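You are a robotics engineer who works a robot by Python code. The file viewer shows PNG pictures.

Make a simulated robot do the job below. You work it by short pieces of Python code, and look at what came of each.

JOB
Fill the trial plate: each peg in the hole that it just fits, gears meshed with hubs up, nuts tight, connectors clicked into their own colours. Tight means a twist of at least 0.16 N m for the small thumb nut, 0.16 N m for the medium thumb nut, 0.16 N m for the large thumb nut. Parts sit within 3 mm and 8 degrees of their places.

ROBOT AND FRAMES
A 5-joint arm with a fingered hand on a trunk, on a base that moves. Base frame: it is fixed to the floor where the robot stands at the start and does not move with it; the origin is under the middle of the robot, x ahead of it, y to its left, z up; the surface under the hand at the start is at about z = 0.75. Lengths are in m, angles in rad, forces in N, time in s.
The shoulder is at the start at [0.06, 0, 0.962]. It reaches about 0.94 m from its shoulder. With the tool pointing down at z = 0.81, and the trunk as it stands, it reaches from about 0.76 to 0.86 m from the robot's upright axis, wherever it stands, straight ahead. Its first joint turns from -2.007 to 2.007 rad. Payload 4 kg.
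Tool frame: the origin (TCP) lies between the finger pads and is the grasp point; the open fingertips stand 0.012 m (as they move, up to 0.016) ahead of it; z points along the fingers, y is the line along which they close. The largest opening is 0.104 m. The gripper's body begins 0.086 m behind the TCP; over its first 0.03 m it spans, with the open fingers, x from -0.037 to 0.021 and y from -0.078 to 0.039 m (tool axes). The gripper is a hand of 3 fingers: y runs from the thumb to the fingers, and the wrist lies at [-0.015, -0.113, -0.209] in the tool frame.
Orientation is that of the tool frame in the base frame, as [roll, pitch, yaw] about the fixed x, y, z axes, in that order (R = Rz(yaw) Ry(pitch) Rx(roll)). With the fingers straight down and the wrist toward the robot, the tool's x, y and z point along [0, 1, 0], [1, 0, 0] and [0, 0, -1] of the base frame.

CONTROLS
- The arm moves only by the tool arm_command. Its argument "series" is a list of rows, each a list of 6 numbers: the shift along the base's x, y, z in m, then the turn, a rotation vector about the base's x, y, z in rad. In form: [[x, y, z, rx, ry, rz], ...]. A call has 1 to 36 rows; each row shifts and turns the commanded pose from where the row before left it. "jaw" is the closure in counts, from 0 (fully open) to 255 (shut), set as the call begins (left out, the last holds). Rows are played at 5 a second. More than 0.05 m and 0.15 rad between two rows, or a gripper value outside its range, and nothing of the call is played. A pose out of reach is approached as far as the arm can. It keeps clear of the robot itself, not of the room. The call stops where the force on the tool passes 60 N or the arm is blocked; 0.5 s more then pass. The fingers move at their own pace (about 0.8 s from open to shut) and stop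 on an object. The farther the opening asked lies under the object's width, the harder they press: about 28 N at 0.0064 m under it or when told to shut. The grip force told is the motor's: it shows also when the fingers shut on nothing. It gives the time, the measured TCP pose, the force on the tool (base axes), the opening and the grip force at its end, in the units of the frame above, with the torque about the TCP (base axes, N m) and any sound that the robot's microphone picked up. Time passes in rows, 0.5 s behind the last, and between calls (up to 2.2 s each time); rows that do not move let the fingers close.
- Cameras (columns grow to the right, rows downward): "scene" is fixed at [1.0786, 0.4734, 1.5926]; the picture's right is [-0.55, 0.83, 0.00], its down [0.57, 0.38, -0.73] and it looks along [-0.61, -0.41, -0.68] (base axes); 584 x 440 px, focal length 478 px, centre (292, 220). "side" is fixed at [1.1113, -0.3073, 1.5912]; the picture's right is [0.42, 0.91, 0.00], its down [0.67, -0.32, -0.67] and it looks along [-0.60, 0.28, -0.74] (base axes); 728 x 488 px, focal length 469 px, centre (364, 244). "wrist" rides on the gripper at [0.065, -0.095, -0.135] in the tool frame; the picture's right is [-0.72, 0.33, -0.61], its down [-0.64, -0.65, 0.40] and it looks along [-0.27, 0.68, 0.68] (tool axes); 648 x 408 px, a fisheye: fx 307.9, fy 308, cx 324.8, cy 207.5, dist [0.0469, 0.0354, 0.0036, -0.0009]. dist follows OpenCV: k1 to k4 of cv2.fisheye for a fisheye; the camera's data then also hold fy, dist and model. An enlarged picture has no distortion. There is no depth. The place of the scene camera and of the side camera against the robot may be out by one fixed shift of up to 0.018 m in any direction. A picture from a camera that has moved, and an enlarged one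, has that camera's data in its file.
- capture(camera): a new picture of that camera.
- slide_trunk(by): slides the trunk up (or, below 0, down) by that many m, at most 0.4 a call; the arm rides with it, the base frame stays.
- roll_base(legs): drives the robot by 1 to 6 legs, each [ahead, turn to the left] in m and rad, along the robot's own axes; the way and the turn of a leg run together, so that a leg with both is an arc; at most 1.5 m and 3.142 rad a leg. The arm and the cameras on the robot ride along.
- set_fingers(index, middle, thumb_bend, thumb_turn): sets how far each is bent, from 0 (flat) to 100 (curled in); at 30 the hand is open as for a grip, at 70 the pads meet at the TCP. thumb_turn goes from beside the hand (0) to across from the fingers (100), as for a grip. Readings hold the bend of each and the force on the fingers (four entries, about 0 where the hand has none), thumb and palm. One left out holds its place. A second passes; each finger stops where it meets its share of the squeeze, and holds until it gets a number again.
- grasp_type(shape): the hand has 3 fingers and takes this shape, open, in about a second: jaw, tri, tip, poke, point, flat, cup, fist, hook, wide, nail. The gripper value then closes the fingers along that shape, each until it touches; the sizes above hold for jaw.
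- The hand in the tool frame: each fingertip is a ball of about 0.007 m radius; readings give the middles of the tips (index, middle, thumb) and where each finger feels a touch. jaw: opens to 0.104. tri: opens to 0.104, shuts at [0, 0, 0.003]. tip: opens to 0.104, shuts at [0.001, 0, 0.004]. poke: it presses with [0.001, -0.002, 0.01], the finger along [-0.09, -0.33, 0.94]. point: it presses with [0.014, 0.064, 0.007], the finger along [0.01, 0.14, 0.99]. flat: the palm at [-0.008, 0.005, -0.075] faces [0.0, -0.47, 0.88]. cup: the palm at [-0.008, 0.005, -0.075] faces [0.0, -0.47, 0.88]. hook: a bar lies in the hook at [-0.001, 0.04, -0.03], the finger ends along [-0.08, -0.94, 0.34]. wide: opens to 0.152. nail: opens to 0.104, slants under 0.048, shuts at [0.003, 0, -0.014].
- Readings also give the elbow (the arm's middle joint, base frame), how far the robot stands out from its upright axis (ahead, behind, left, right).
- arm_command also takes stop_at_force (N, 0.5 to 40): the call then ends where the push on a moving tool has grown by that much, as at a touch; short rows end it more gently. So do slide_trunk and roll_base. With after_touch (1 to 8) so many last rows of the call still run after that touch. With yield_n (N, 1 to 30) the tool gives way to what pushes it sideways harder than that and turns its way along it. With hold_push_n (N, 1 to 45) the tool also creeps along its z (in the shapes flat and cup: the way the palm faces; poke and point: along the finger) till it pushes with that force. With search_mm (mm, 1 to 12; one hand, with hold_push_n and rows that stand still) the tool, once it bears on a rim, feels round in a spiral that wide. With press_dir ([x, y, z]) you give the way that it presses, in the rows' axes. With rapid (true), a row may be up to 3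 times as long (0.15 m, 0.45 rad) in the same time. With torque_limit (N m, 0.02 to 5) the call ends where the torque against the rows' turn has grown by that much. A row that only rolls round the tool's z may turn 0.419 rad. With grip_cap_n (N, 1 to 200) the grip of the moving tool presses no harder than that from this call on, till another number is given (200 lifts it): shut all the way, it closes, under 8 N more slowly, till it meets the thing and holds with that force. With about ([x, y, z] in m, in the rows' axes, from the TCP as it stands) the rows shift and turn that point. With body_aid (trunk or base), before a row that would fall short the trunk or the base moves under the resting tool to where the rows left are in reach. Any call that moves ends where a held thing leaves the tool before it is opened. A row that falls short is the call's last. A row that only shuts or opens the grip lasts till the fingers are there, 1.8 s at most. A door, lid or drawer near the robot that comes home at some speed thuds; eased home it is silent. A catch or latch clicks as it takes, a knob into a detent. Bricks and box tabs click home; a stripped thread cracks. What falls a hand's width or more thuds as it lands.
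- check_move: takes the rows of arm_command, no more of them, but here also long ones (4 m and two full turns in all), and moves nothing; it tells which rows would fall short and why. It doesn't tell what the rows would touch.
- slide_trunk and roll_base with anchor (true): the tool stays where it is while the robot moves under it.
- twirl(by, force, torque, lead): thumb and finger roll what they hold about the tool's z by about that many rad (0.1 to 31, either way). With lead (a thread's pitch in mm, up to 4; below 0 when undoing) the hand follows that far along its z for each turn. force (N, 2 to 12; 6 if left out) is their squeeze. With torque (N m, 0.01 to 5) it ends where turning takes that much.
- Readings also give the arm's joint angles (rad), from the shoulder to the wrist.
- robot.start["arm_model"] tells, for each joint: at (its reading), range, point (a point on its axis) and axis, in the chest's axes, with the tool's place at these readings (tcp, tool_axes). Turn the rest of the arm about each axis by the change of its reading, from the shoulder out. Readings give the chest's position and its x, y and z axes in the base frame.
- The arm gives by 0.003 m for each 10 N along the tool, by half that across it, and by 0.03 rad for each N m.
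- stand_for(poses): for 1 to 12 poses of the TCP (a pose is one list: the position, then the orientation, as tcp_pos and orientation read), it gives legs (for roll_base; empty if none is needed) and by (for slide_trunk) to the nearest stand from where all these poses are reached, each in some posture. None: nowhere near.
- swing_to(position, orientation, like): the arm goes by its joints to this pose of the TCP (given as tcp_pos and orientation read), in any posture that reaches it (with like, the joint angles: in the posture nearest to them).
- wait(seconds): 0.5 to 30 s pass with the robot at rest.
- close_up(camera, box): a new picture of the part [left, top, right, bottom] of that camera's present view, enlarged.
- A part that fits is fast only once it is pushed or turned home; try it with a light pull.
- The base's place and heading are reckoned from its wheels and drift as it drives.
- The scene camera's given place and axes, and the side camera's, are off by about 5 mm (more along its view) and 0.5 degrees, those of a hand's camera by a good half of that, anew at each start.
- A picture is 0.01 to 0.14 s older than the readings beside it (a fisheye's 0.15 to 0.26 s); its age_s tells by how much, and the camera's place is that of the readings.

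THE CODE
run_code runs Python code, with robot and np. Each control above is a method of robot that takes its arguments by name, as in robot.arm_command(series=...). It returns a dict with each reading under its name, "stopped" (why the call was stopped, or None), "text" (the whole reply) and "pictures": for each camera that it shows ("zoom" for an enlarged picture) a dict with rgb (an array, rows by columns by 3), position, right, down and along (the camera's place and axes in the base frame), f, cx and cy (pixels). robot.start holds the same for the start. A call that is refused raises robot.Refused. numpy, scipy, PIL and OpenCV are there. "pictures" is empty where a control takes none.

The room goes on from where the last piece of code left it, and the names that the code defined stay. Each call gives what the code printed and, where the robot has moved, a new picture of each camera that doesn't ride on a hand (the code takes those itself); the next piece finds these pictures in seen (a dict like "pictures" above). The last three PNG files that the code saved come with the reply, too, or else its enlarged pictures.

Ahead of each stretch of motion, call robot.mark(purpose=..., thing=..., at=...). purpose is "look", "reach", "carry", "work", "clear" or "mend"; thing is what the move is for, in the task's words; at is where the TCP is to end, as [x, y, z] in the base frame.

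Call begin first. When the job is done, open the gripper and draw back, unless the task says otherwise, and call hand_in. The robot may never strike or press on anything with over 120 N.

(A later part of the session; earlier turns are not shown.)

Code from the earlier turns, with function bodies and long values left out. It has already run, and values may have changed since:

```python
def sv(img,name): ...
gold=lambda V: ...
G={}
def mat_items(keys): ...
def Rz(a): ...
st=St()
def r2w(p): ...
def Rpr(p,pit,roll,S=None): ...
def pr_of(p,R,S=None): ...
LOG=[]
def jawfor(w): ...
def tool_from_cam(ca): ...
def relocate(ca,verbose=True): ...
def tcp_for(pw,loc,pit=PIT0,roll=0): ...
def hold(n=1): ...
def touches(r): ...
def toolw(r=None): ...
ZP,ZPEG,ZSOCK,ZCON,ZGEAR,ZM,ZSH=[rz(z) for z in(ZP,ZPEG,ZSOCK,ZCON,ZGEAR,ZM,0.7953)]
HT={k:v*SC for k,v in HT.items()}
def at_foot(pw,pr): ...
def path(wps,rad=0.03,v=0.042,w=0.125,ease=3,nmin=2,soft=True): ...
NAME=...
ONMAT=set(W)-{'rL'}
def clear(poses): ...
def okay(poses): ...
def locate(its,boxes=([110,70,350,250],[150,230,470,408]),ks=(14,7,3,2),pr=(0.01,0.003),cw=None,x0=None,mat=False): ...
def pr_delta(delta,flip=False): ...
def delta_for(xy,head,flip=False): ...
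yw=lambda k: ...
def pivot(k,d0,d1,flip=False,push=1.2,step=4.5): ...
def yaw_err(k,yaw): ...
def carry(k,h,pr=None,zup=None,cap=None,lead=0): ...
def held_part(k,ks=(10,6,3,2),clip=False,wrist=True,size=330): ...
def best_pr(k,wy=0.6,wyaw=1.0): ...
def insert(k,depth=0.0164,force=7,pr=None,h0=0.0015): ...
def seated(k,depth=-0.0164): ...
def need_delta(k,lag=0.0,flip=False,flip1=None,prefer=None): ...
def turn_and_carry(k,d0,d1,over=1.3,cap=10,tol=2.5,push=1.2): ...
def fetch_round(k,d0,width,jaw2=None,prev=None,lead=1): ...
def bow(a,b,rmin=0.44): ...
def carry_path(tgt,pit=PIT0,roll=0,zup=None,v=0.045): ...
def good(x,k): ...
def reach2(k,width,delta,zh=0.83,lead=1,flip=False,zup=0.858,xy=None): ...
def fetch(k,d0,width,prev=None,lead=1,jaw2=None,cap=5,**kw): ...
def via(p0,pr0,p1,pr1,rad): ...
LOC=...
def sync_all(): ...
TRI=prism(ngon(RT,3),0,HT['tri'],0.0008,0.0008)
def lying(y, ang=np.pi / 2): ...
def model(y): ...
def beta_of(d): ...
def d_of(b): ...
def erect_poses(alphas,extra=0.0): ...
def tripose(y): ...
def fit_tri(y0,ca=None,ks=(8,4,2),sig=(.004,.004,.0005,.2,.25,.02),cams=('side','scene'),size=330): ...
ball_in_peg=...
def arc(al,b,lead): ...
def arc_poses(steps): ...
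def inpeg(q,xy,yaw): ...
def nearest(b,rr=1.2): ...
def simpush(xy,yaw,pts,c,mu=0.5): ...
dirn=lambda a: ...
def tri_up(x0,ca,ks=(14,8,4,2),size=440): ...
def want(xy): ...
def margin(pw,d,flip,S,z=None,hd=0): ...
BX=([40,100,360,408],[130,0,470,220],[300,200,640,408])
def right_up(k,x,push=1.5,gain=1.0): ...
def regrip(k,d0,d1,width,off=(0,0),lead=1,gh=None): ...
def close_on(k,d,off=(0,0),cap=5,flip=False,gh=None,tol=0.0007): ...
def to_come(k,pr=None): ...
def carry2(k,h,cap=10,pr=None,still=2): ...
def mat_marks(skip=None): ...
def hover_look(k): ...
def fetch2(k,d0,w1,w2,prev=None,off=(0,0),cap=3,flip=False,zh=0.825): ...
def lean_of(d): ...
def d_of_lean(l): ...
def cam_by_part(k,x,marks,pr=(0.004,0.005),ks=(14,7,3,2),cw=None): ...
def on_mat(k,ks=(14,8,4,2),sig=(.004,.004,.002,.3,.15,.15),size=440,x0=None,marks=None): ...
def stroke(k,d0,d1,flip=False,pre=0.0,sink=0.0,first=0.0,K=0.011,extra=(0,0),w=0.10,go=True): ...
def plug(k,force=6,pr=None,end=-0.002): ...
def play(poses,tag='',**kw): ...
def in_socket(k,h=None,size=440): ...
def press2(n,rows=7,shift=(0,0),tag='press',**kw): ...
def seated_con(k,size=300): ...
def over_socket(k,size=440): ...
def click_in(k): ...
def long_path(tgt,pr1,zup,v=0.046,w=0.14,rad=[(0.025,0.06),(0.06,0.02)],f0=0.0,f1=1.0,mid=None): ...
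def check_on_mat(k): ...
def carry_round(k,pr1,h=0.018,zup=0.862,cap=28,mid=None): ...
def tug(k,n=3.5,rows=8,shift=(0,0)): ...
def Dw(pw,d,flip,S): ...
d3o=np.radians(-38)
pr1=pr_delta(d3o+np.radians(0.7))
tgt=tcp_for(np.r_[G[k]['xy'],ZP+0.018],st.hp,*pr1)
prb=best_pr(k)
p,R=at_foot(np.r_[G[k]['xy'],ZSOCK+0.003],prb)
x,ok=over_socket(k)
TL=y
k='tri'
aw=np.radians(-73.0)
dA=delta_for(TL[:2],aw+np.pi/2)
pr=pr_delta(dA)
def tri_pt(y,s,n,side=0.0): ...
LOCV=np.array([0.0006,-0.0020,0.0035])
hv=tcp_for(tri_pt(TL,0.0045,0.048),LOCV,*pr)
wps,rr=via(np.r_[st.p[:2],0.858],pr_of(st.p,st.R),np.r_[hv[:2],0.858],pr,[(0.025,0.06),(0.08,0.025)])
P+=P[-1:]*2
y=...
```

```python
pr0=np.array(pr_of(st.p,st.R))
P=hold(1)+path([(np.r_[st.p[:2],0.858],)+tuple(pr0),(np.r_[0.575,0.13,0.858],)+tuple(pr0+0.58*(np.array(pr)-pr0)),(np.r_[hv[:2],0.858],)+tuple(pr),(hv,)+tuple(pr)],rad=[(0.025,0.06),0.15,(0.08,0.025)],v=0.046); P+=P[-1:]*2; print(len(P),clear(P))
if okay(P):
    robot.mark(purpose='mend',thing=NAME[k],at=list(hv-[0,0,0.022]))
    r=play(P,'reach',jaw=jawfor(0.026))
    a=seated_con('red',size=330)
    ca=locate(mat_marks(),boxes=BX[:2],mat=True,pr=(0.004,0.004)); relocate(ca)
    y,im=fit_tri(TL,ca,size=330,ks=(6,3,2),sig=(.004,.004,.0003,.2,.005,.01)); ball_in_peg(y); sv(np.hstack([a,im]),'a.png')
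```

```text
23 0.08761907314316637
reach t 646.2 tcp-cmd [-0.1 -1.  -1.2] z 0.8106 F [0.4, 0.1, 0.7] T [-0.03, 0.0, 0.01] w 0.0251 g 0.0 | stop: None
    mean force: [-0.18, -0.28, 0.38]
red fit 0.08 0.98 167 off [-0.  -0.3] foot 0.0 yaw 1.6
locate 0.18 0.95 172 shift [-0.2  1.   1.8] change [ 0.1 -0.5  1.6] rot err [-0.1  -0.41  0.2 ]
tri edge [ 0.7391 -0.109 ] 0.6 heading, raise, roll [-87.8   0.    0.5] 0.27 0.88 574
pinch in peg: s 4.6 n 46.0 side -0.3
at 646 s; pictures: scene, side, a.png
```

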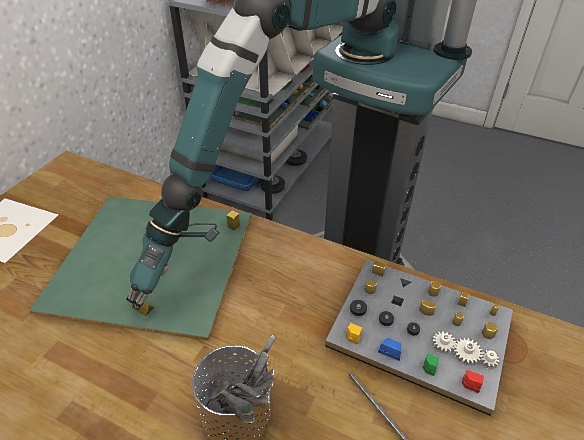

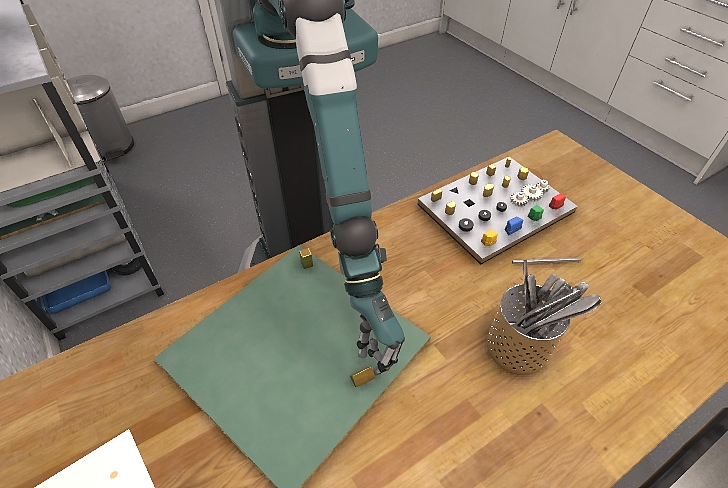

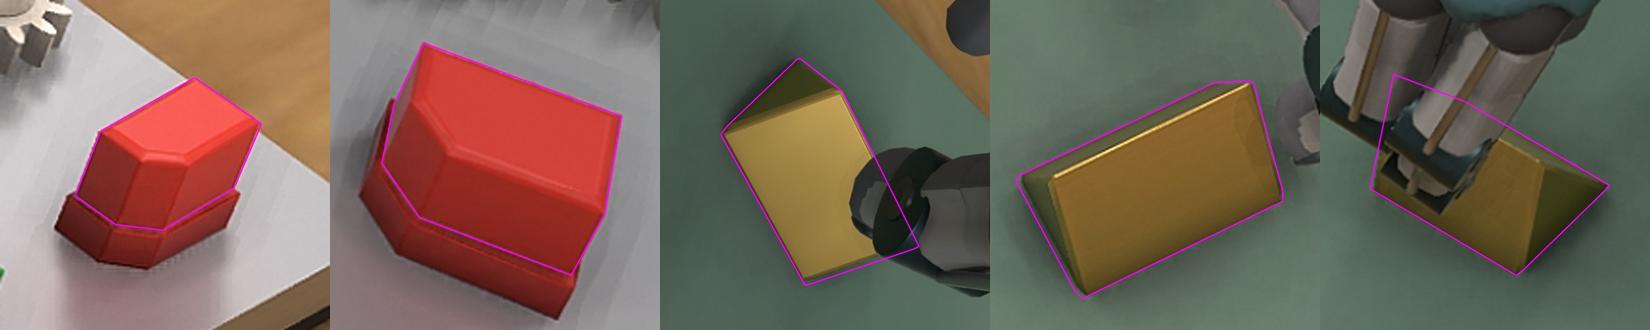

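```python
TL=y; n0=0.0262; q0=tri_pt(TL,0.005,n0); cen=tri_pt(TL,0.005+0.0546,n0); dth=aw-TL[3]
qs=[q0+[0,0,0.012],q0+[0,0,0.005],q0+[0,0,0.0015],q0]+[cen+Rz(dth*f)@(q0-cen) for f in(0.1,0.3,0.55,0.8,0.95,1.0)]
P=hold(1)+[(p,Rpr(p,*pr)) for p in[tcp_for(q,LOCV,*pr) for q in qs]]; P+=P[-1:]*2
robot.mark(purpose='mend',thing=NAME[k],at=list(P[-1][0]))
r=play(P,'swing',jaw=255,grip_cap_n=5); touches(r)
def lying_look(y0,sig=(.004,.004,.0003,.2,.005,.01)):
    y,im=fit_tri(y0,None,size=330,ks=(14,8,4,2),sig=sig); p_,R_=tripose(y)
    ca=locate(mat_items(list(ONMAT))+[(TRI@R_.T+p_,True,gold)],boxes=BX[:2],mat=True,pr=(0.002,0.004))
    y,im=fit_tri(y,ca,size=440,ks=(6,3,2),sig=sig); pc,Rc=tool_from_cam(ca); print('hand by camera minus by command',((pc-toolw()[0])*1000).round(1)); ball_in_peg(y); return y,im,ca
y0=TL.copy(); y0[:2]=(cen+Rz(dth)@(tri_pt(TL,0,n0)-cen))[:2]; y0[3]=aw
y,im,ca=lying_look(y0); sv(im,'a.png')
```

```text
swing t 650.1 tcp-cmd [ 0.6 -0.3  5. ] z 0.7966 F [2.4, 2.1, 7.1] T [0.02, -0.01, -0.01] w 0.0 g 5.4 | stop: None
    mean force: [2.03, 2.25, 8.23] / touch: [[0.003, 0.001, 0.0076], -, -]
   tips [[0.0015, 0.0028, 0.0042], [-0.0079, -0.0024, -0.0567], [0.0, -0.0053, 0.0021]] ff [9.9, 0.0, 0.1, 0.0, 0.0, 0.0] bend [70.0, 100.0, 71.0, 100.0]
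tri edge [ 0.7311 -0.1075] 0.5 heading, raise, roll [-86.8   0.    0.6] 0.26 0.77 167
locate 0.18 0.74 62 tri edge [ 0.7312 -0.1073] 0.5 heading, raise, roll [-87.1  -0.3   0.8] 0.13 0.77 295
hand by camera minus by command [-0.4  0.8 -1.6]
pinch in peg: s 9.0 n 26.0 side 5.8
at 650 s; pictures: scene, side, a.png
```

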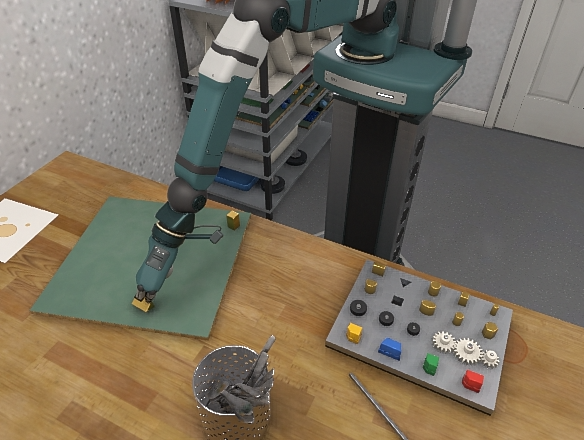

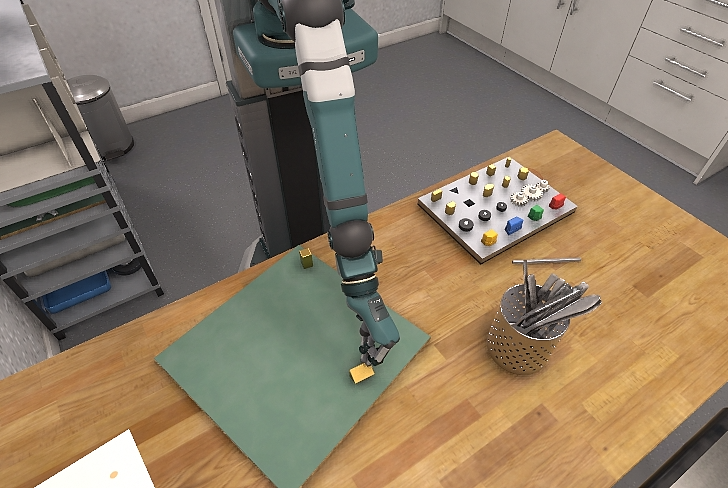

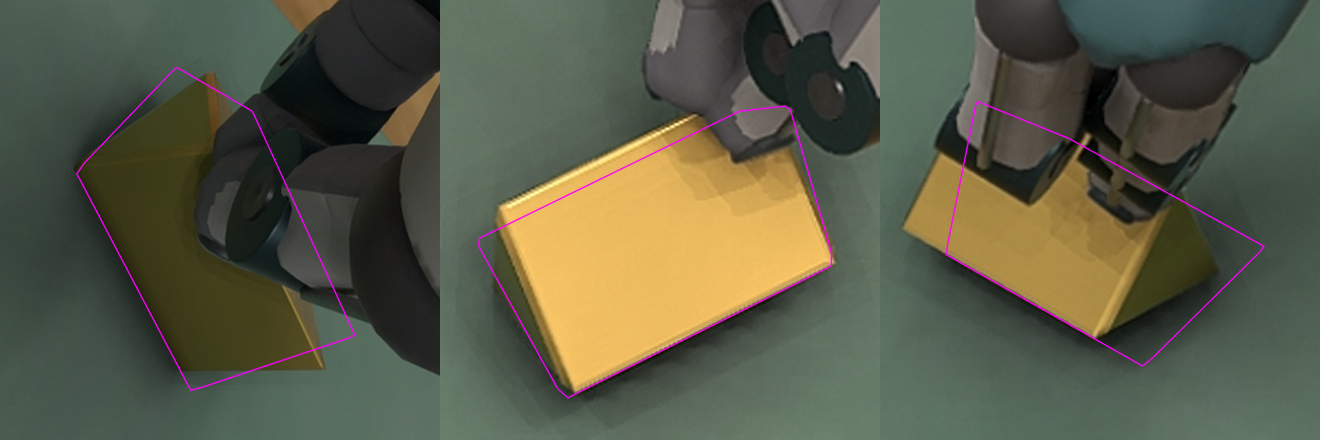

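```python
for tag,r_,p_,R_ in LOG:
    if 422<r_['time']<428: print(tag,r_['time'],p_,r_['tcp_pos'],r_['gripper_width'],r_.get('mean force'),r_['fingertips'][0],r_['fingertips'][2])
qs=[cen+Rz(dth*f)@(q0-cen)+[0,0,z] for f,z in((0.88,0.001),(0.65,0.002),(0.4,0.0025),(0.15,0.003),(0.0,0.004))]
P=[(p,Rpr(p,*pr)) for p in[tcp_for(q,LOCV,*pr) for q in qs]]; P+=P[-1:]*2
robot.mark(purpose='mend',thing=NAME[k],at=list(P[-1][0]))
r=play(P,'back'); touches(r)
y,im,ca=lying_look(TL,sig=(.004,.004,.0003,.2,.005,.05)); sv(im,'a.png')
```

```text
down 422.9 [ 0.7347 -0.0979  0.7861] [0.7349, -0.0967, 0.7859] 0.0159 None [0.0001, 0.0145, 0.004] [-0.0011, -0.016, 0.003]
close 424.1 [ 0.7359 -0.0986  0.7876] [0.7368, -0.0978, 0.7872] 0.0035 [-0.11, -0.04, 0.43] [0.0022, 0.0065, 0.0033] [-0.0003, -0.0083, 0.0021]
load 425.4 [ 0.7359 -0.0986  0.7841] [0.7369, -0.0976, 0.7871] 0.0009 [-0.28, 0.16, 5.24] [0.0029, 0.006, 0.0035] [-0.0003, -0.0083, 0.0021]
tilt 427.5 [ 0.7382 -0.1092  0.7837] [0.7392, -0.1087, 0.7863] 0.0009 [-0.81, 0.09, 5.04] [0.0021, 0.0044, 0.0042] [-0.0002, -0.0083, 0.0029]
back t 651.8 tcp-cmd [-0.  -1.5 -0.7] z 0.7949 F [0.3, 0.4, 0.0] T [0.01, 0.0, 0.03] w 0.0 g 5.1 | stop: None
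    mean force: [-0.17, 0.0, 0.13]
   tips [[0.0023, 0.0022, 0.0039], [-0.0088, -0.0031, -0.056], [0.0, -0.0053, 0.0021]] ff [0.0, 0.0, 0.1, 0.1, 0.0, 0.1] bend [71.0, 99.0, 71.0, 100.0]
tri edge [ 0.7365 -0.108 ] 1.5 heading, raise, roll [-84.    0.2   0.3] 0.26 0.9 291
locate 0.09 0.94 151 tri edge [ 0.7364 -0.108 ] 1.4 heading, raise, roll [-83.9   0.1   0.8] 0.27 0.89 544
hand by camera minus by command [ 1.5  0.5 -0.3]
pinch in peg: s 6.8 n 28.9 side -2.6
at 652 s; pictures: scene, side, a.png
```

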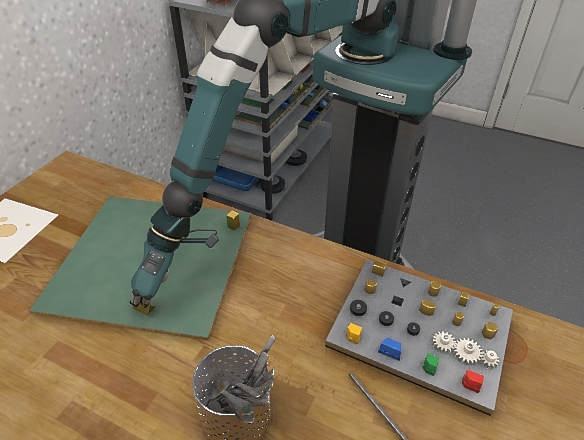

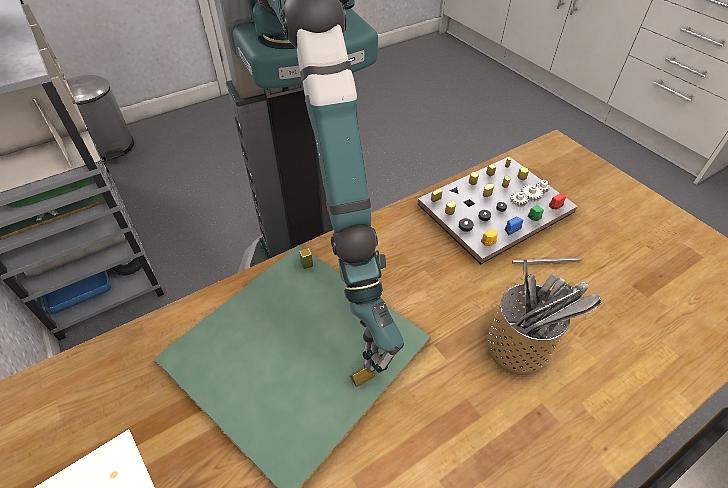

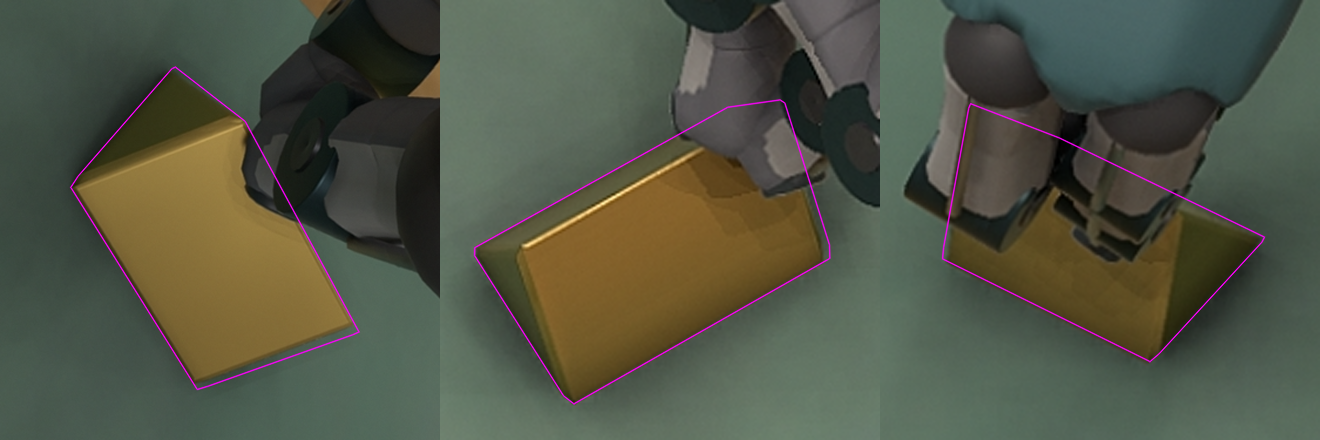

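```python
print(TRI[:,2].max(),HT['tri']); TRI=TRI.copy(); TRI[:,2]*=HT['tri']/TRI[:,2].max()
y0=y.copy(); y0[2]=ZM; y0[4:]=0
y,im,ca=lying_look(y0,sig=(.004,.004,.00005,.2,.002,.004)); TL=y; sv(im,'b.png')
n0=0.0205; LOCO=np.array([0.0,-0.0008,0.0035]); q0=tri_pt(TL,0.0045,n0); cen=tri_pt(TL,0.0045+0.0546,n0); dth=aw-TL[3]; print(np.degrees(dth))
qs=[q0+[0,0,0.008],q0+[0,0,0.003]]+[cen+Rz(dth*f)@(q0-cen) for f in(0.1,0.38,0.66,0.9,1.0)]
P=hold(1)+[(p,Rpr(p,*pr)) for p in[tcp_for(q,LOCO,*pr) for q in qs]]; P+=P[-1:]*1
robot.mark(purpose='mend',thing=NAME[k],at=list(P[-1][0]))
r=play(P,'nudge',jaw=jawfor(0.016)); touches(r)
r=play(hold(3),'close',jaw=255,grip_cap_n=5); touches(r)
y0=TL.copy(); y0[:2]=(cen+Rz(dth)@(tri_pt(TL,0,n0)-cen))[:2]; y0[3]=aw
y,im,ca=lying_look(y0,sig=(.004,.004,.00005,.2,.02,.03)); sv(im,'a.png')
```

```text
0.04266959477580618 0.04266959477580618
tri edge [ 0.7359 -0.1091] 0.0 heading, raise, roll [-84.1   0.    0.1] 0.15 0.88 255
locate 0.3 0.85 151 tri edge [ 0.736 -0.109] 0.0 heading, raise, roll [-84.2  -0.1   0.3] 0.22 0.94 512
hand by camera minus by command [ 0.3 -0.3 -0.7]
pinch in peg: s 5.7 n 30.4 side -2.9
11.208841851919447
nudge t 654.5 tcp-cmd [-0.6 -1.2 -0.6] z 0.785 F [0.7, 0.5, 0.3] T [-0.02, -0.03, 0.02] w 0.0173 g 0.0 | stop: None
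    touch: [[0.0024, 0.0096, 0.0073], -, -]
   tips [[-0.0001, 0.0157, 0.0045], [-0.0087, -0.0033, -0.0468], [0.0001, -0.0159, 0.0037]] ff [0.7, 0.0, 0.0, 0.2, 0.1, 0.0] bend [63.0, 93.0, 64.0, 100.0]
close t 656.6 tcp-cmd [-0.5 -1.4 -0.5] z 0.7851 F [1.0, 1.2, 0.2] T [0.02, 0.02, -0.01] w 0.0096 g 5.2 | stop: None
    mean force: [0.57, 0.02, 0.38] / touch: [[0.0024, 0.0081, 0.0053], -, [0.0009, 0.0019, 0.0047]]
   tips [[0.0011, 0.0118, 0.0035], [-0.0077, -0.0031, -0.0561], [-0.0008, -0.0033, 0.0019]] ff [2.2, 0.0, 0.0, 0.0, 1.4, 0.0] bend [67.0, 99.0, 72.0, 100.0]
tri edge [ 0.73   -0.1092] 0.0 heading, raise, roll [-77.8  -1.5   0.4] 0.11 0.87 274
locate 0.11 0.94 88 tri edge [ 0.7306 -0.1097] 0.2 heading, raise, roll [-77.4   1.1  -0.5] 0.38 0.82 463
hand by camera minus by command [0.9 0.3 0.6]
pinch in peg: s 5.2 n 20.1 side 7.3
at 657 s; pictures: scene, side, b.png, a.png
```

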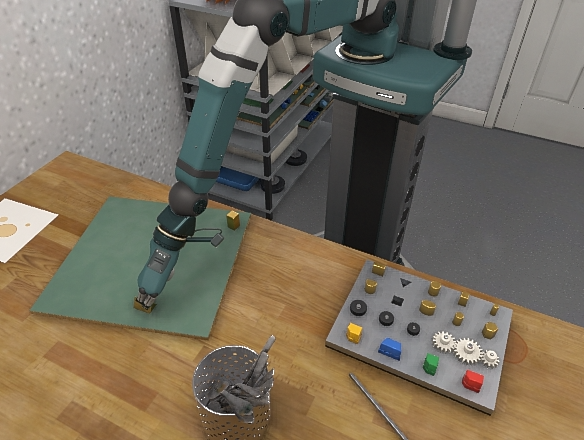

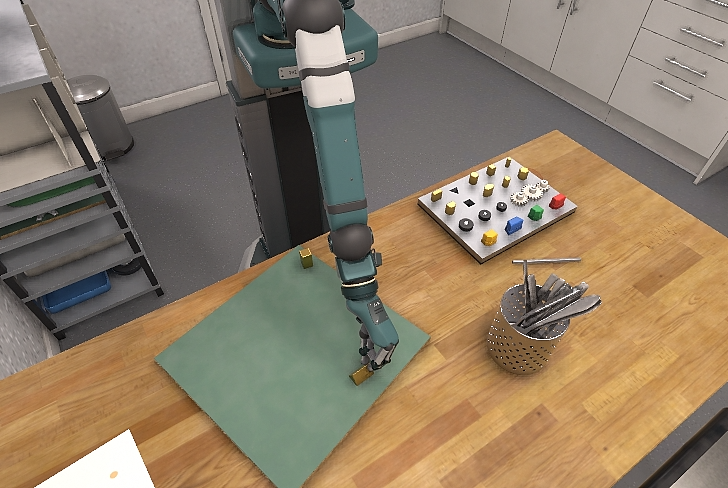

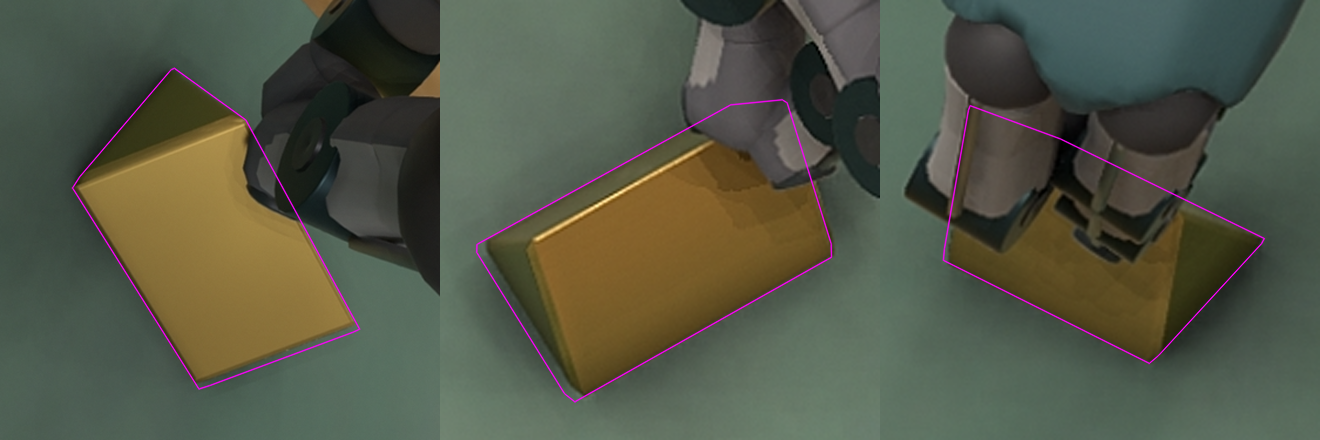

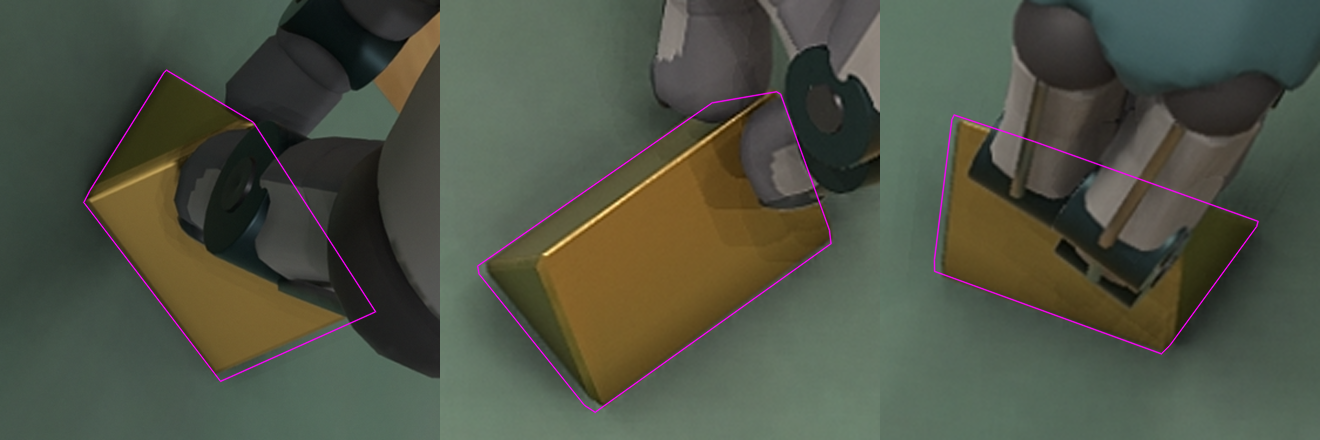

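```python
TY0=y.copy(); TY0[2]=ZM; TY0[4:]=0; ax=np.array([np.cos(TY0[3]),np.sin(TY0[3])]); S0=0.0048
def arc(al,b,lead):
    al=np.radians(al); sh=np.array([np.cos(al),np.sin(al)]); nh=np.array([-np.sin(al),np.cos(al)])
    return (S0+0.0025*al-lead)*sh+(0.022-b)*nh
p=st.p-[0,0,0.0031]-np.r_[ax*0.0004,0]
robot.mark(purpose='mend',thing=NAME[k],at=list(p))
r=play([(st.p+(p-st.p)*0.6,st.R)]+[(p,Rpr(p,*pr))]*3,'load'); touches(r); c_start=st.p.copy()
Fz=r['mean force'][2]
if 3.3<Fz<7.5 and not r['stopped']:
    P=arc_poses([(2,4.7,0.4),(6,4.7,0.9),(11,4.6,1.3),(17,4.55,1.5),(23,4.45,1.5),(29,4.4,1.5),(35,4.3,1.5),(41,4.15,1.5),(45,4.0,1.4)]); P+=P[-1:]*2
    robot.mark(purpose='mend',thing=NAME[k],at=list(P[-1][0]))
    r=play(P,'tilt'); touches(r); y0=TY0.copy(); y0[4]=np.radians(35)
else: y0=TY0
y,im,ca=lying_look(y0,sig=(.004,.004,.0005,.2,.3,.03)); sv(im,'a.png'); TY1=y
```

```text
load t 657.6 tcp-cmd [ 1.6 -2.7  3.3] z 0.7858 F [-0.7, -0.2, 4.1] T [-0.01, -0.01, -0.01] w 0.0097 g 4.9 | stop: None
    mean force: [-0.75, -0.31, 4.52] / touch: [[0.0023, 0.0077, 0.0055], -, [0.0011, 0.0015, 0.004]]
   tips [[0.0011, 0.0118, 0.0035], [-0.0077, -0.0031, -0.0561], [-0.0007, -0.0035, 0.0013]] ff [3.4, 0.0, 0.1, 0.0, 3.8, 0.0] bend [67.0, 99.0, 72.0, 100.0]
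tilt t 659.9 tcp-cmd [-0.3 -1.3  0.7] z 0.7825 F [-0.2, 0.9, 2.3] T [-0.02, -0.03, 0.0] w 0.007 g 4.7 | stop: None
    mean force: [-0.08, 0.72, 3.07] / touch: [[0.0002, 0.0066, 0.0058], -, [-0.0015, 0.003, 0.0053]]
   tips [[0.0011, 0.0118, 0.0035], [-0.008, -0.0026, -0.0573], [0.001, -0.0039, 0.002]] ff [2.7, 0.0, 0.0, 0.0, 3.4, 0.0] bend [66.0, 99.0, 71.0, 100.0]
tri edge [ 0.7302 -0.1096] -1.0 heading, raise, roll [-75.   40.4  -0.3] 0.22 0.91 294
locate 0.1 1.0 84 tri edge [ 0.7308 -0.1086] -0.3 heading, raise, roll [-76.9  38.3   1. ] 0.22 0.93 428
hand by camera minus by command [0.9 0.7 1.3]
pinch in peg: s 3.9 n 18.6 side 7.1
at 660 s; pictures: scene, side, a.png
```

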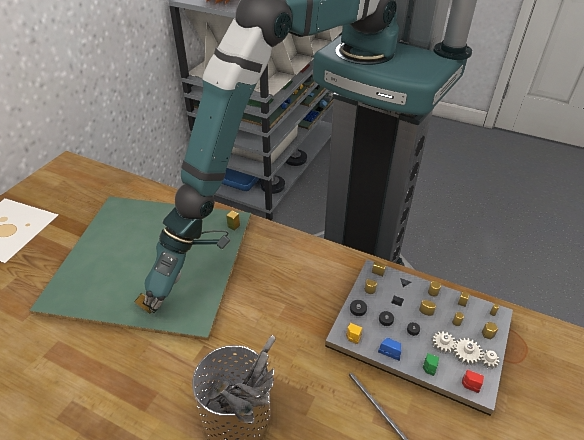

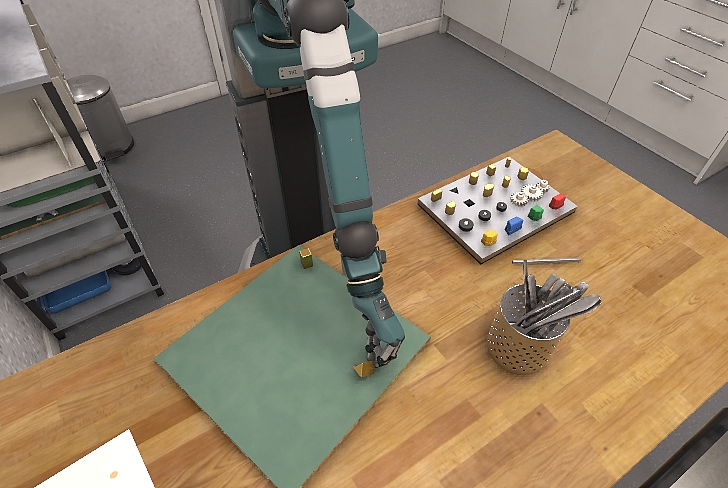

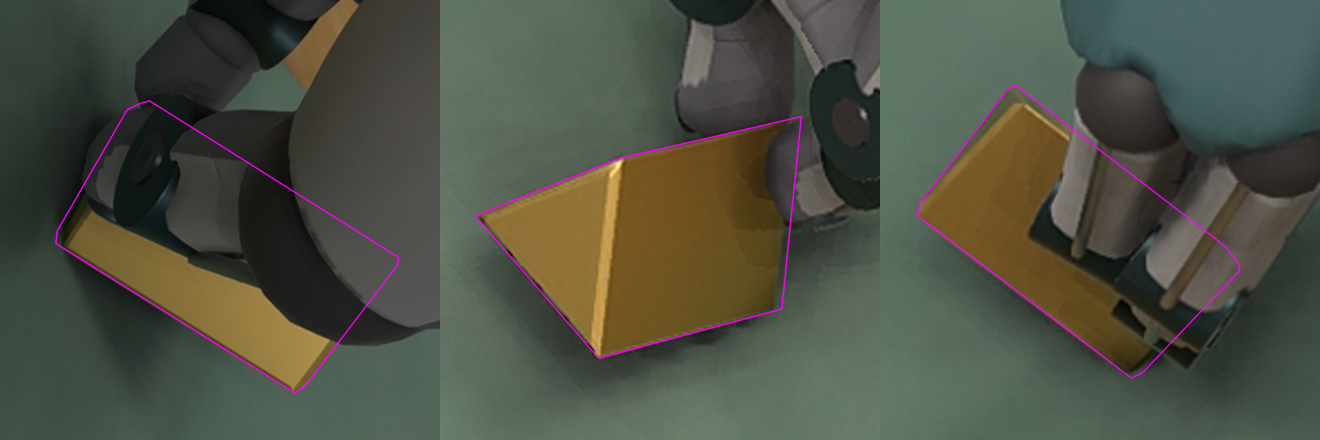

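```python
P=arc_poses([(48,4.1,1.35),(53,4.15,1.2),(59,4.05,1.0),(65,3.9,0.8),(71,3.7,0.6),(76,3.55,0.4),(80,3.4,0.25),(83,3.3,0.1)]); P+=P[-1:]*2
print([round((r2w(p+R@LOC)[2]-ZM)*1000,1) for p,R in P])
robot.mark(purpose='mend',thing=NAME[k],at=list(P[-1][0]))
r=play(P,'tilt'); touches(r); y0=TY1.copy(); y0[4]=np.radians(76); y0[2]=ZM
y,im,ca=lying_look(y0,sig=(.004,.004,.0005,.2,.3,.03)); sv(im,'a.png'); TY2=y
```

```text
[np.float64(16.2), np.float64(15.5), np.float64(14.8), np.float64(13.9), np.float64(12.9), np.float64(12.0), np.float64(11.2), np.float64(10.6), np.float64(10.6), np.float64(10.6)]
tilt t 662.4 tcp-cmd [ 0.4 -1.5  0.9] z 0.7767 F [-0.4, 0.6, 1.2] T [0.01, 0.01, 0.0] w 0.0052 g 3.0 | stop: None
    mean force: [0.2, 0.42, 0.59] / touch: [[-0.0011, 0.0072, 0.0059], -, [-0.0024, 0.0014, 0.0035]]
   tips [[0.0009, 0.0118, 0.004], [-0.0081, -0.0025, -0.0541], [0.001, -0.0039, 0.002]] ff [1.6, 0.0, 0.1, 0.0, 1.1, 0.0] bend [66.0, 97.0, 71.0, 100.0]
tri edge [ 0.7307 -0.1107] -0.4 heading, raise, roll [-73.1  70.4  -1.8] 0.16 0.95 271
locate 0.08 1.0 102 tri edge [ 0.7309 -0.1101] -0.5 heading, raise, roll [-75.3  69.7   0. ] 0.2 0.89 385
hand by camera minus by command [0.4 0.3 0.2]
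pinch in peg: s 3.9 n 21.3 side 6.6
at 662 s; pictures: scene, side, a.png
```

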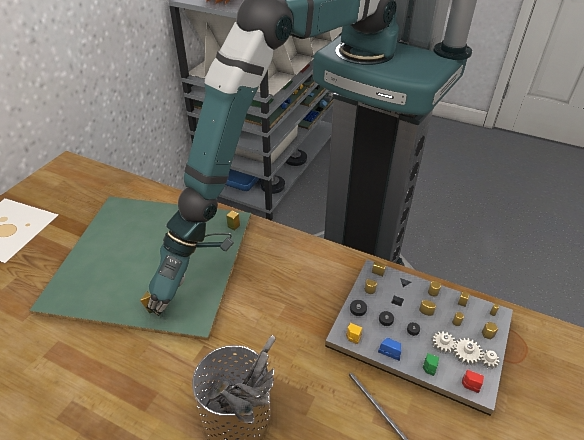

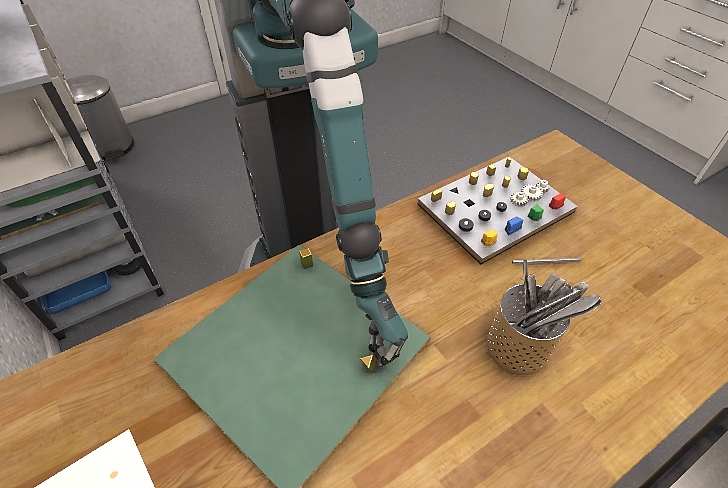

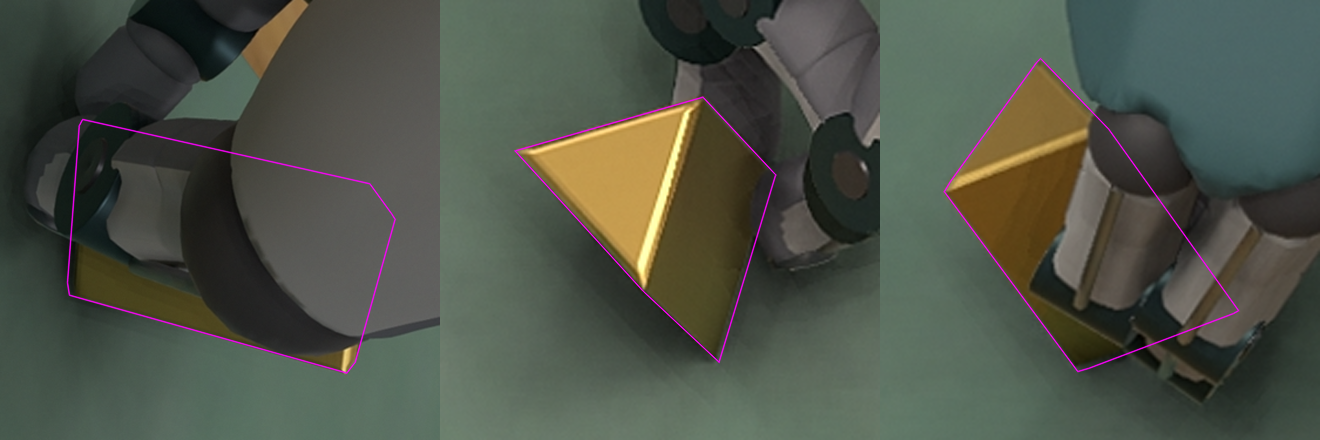

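```python
import inspect
y,im,ca=lying_look(TY2,sig=(.004,.004,.0005,.2,.3,.03)); print(y, np.degrees(y[3:])); sv(im,'a.png')
```

```text
tri edge [ 0.7306 -0.1106] -0.4 heading, raise, roll [-72.9  70.3  -2. ] 0.17 0.95 274
locate 0.08 1.0 102 tri edge [ 0.7309 -0.1101] -0.5 heading, raise, roll [-75.3  69.7   0. ] 0.2 0.89 384
hand by camera minus by command [0.4 0.3 0.2]
pinch in peg: s 3.9 n 21.3 side 6.6
[ 0.7309 -0.1101  0.7596 -1.3146  1.2157  0.0003] [-75.3195  69.6522   0.0173]
at 662 s; pictures: a.png
```

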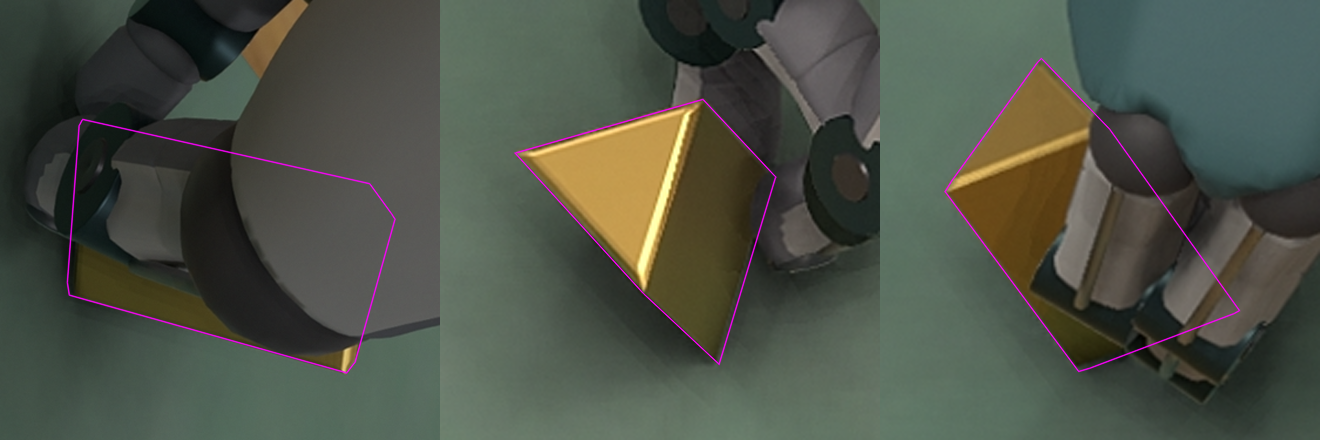

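```python
for s_ in [(83,3.3,0.1),(86,3.4,0.1),(89,3.5,0.1),(91,3.5,0.1),(93,3.5,0.1)]:
    p=arc_poses([s_])[0][0]; d=p-st.p; print(s_,'along',round(d[:2]@ax*1000,2),'z',round(d[2]*1000,2))
pw,Rw=toolw(); print('LOC above mat',(pw+Rw@LOC)[2]-ZM); T=pw+np.array(st.r['fingertips'])@Rw.T; print((T[:,2]-ZM)*1000)
print(Rw.round(3))
for t in LOG[-8:]: print(t[0],t[1].get('mean force'),t[1]['contact_force'],t[1]['finger forces'],t[1]['gripper_width'],t[2])
```

```text
(83, 3.3, 0.1) along 0.0 z 0.0
(86, 3.4, 0.1) along -0.42 z -0.81
(89, 3.5, 0.1) along -0.8 z -1.63
(91, 3.5, 0.1) along -1.1 z -2.19
(93, 3.5, 0.1) along -1.39 z -2.76
LOC above mat 0.01060255998624049
[ 9.8468 67.2881 11.6777]
[[-0.291  0.95   0.112]
 [ 0.886  0.312 -0.342]
 [-0.36  -0.    -0.933]]
reach [-0.18, -0.28, 0.38] [0.4, 0.1, 0.7] [0.0, 0.0, 0.1, 0.0, 0.0, 0.1] 0.0251 [ 0.7407 -0.1108  0.8118]
swing [2.03, 2.25, 8.23] [2.4, 2.1, 7.1] [9.9, 0.0, 0.1, 0.0, 0.0, 0.0] 0.0 [ 0.727  -0.114   0.7916]
back [-0.17, 0.0, 0.13] [0.3, 0.4, 0.0] [0.0, 0.0, 0.1, 0.1, 0.0, 0.1] 0.0 [ 0.7408 -0.1117  0.7956]
nudge None [0.7, 0.5, 0.3] [0.7, 0.0, 0.0, 0.2, 0.1, 0.0] 0.0173 [ 0.7262 -0.1131  0.7856]
close [0.57, 0.02, 0.38] [1.0, 1.2, 0.2] [2.2, 0.0, 0.0, 0.0, 1.4, 0.0] 0.0096 [ 0.7262 -0.1131  0.7856]
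load [-0.75, -0.31, 4.52] [-0.7, -0.2, 4.1] [3.4, 0.0, 0.1, 0.0, 3.8, 0.0] 0.0097 [ 0.7261 -0.1127  0.7825]
tilt [-0.08, 0.72, 3.07] [-0.2, 0.9, 2.3] [2.7, 0.0, 0.0, 0.0, 3.4, 0.0] 0.007 [ 0.7231 -0.0993  0.7818]
tilt [0.2, 0.42, 0.59] [-0.4, 0.6, 1.2] [1.6, 0.0, 0.1, 0.0, 1.1, 0.0] 0.0052 [ 0.7212 -0.0909  0.7758]
at 662 s; pictures: none, as the robot has not moved
```

```python
P=arc_poses([(85,3.35,0.1),(87.5,3.45,0.1),(90,3.5,0.1),(91.5,3.5,0.1)]); P+= [P[-1]]*2
robot.mark(purpose='mend',thing='triangular peg',at=[float(v) for v in P[-1][0]])
r=play(P,'tilt'); print(r.get('mean force'),r['finger forces'],r['fingertips'])
y0=TY2.copy(); y0[4]=np.radians(76)
y,im,ca=lying_look(y0,sig=(.004,.004,.0005,.2,.3,.03)); sv(im,'a.png')
```

```text
tilt t 664.0 tcp-cmd [-1.  -2.8  0.6] z 0.7741 F [-0.6, 2.0, 1.5] T [0.03, -0.04, -0.01] w 0.0052 g 4.7 | stop: None
    mean force: [-0.36, 1.45, 1.9] / touch: [[-0.0005, 0.0059, 0.0047], -, [0.0, -0.0016, 0.0072]]
[-0.36, 1.45, 1.9] [1.8, 0.0, 0.1, 0.0, 3.7, 0.0] [[0.0013, 0.0113, 0.0026], [-0.0081, -0.0025, -0.0541], [-0.0008, -0.0033, 0.0021]]
tri edge [ 0.7309 -0.1113] -0.4 heading, raise, roll [-71.6  75.7  -2.3] 0.15 0.89 217
locate 0.07 1.0 103 tri edge [ 0.7314 -0.1107] 0.2 heading, raise, roll [-72.6  75.5  -0.9] 0.38 0.8 347
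hand by camera minus by command [0.8 0.1 0.6]
pinch in peg: s 2.6 n 22.1 side 6.3
at 664 s; pictures: scene, side, a.png
```

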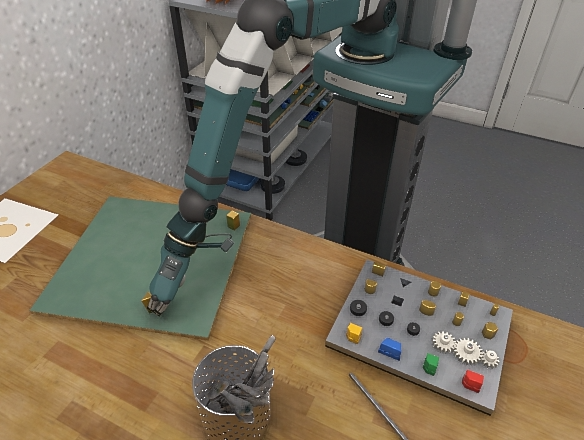

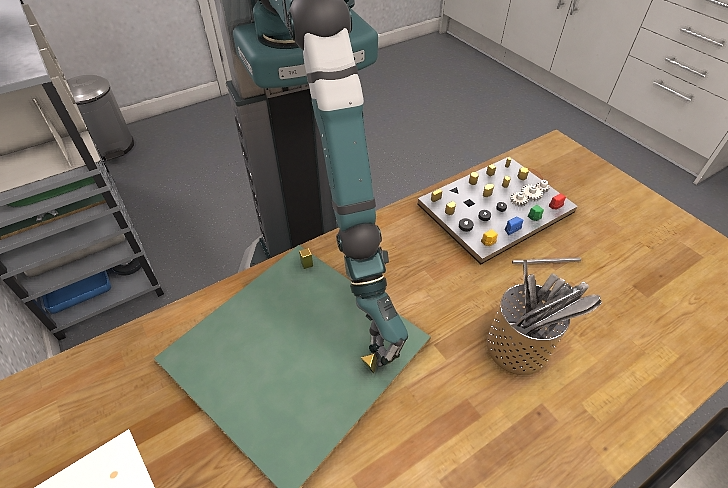

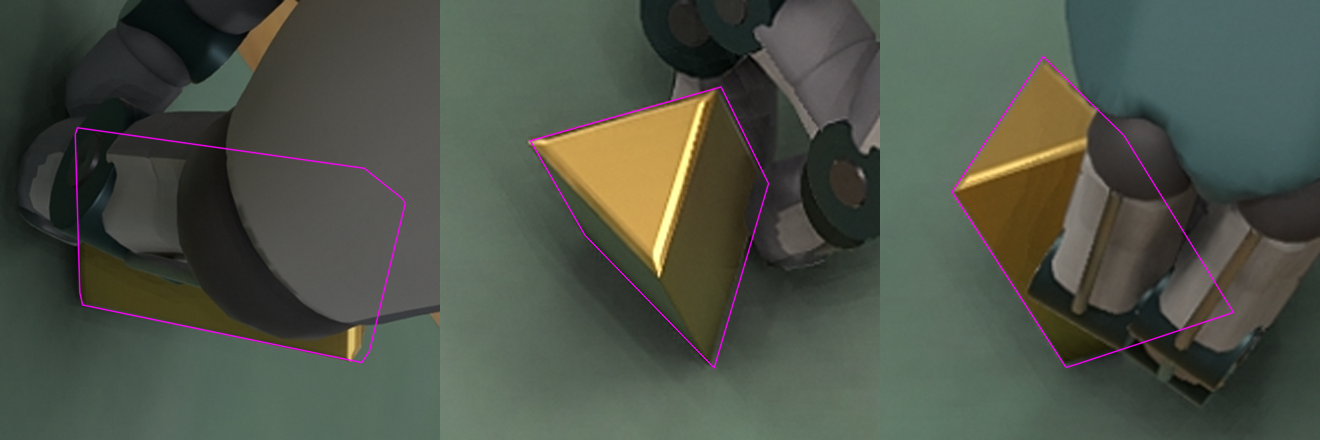

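```python
TY3=y.copy()
p0=st.p.copy(); P=[]
for a_,z_ in [(0.8,-0.1),(1.8,-0.1),(3.0,0),(4.5,0.2),(6.5,0.8),(9,2.5),(12,6),(14,11),(15,15)]:
    p=p0+np.r_[-ax*a_*1e-3,z_*1e-3]; P.append((p,Rpr(p,*pr)))
P+=[P[-1]]
robot.mark(purpose='clear',thing='triangular peg',at=[float(v) for v in P[-1][0]])
r=play(P,'back'); print(r.get('mean force'),r['finger forces'],r['fingertips'])
cen=TY3[:2]-0.00775*np.array([np.cos(TY3[3]),np.sin(TY3[3])])
x,im=tri_up(np.r_[cen,ZM,TY3[3]+np.pi,0,0],None); sv(im,'a.png')
```

```text
back t 665.9 tcp-cmd [ 0.1 -1.2 -0.5] z 0.7758 F [0.9, 0.1, -1.0] T [0.01, 0.0, -0.02] w 0.0 g 0.1 | stop: stopped in row 8: the held thing left the tool; the commanded pose is now the measured one
    stopped in row 8: the held thing left the tool; the commanded pose is now the measured one
None [0.0, 0.0, 0.0, 0.0, 0.1, 0.0] [[0.0012, 0.0093, 0.0035], [-0.009, -0.0049, -0.0469], [-0.0001, -0.004, 0.003]]
fit 0.21 0.95 282 tri [ 0.7288 -0.1036] yaw 104.1 tilt [-0.1  0.6] 0.21 0.95 282
at 666 s; pictures: scene, side, a.png
```

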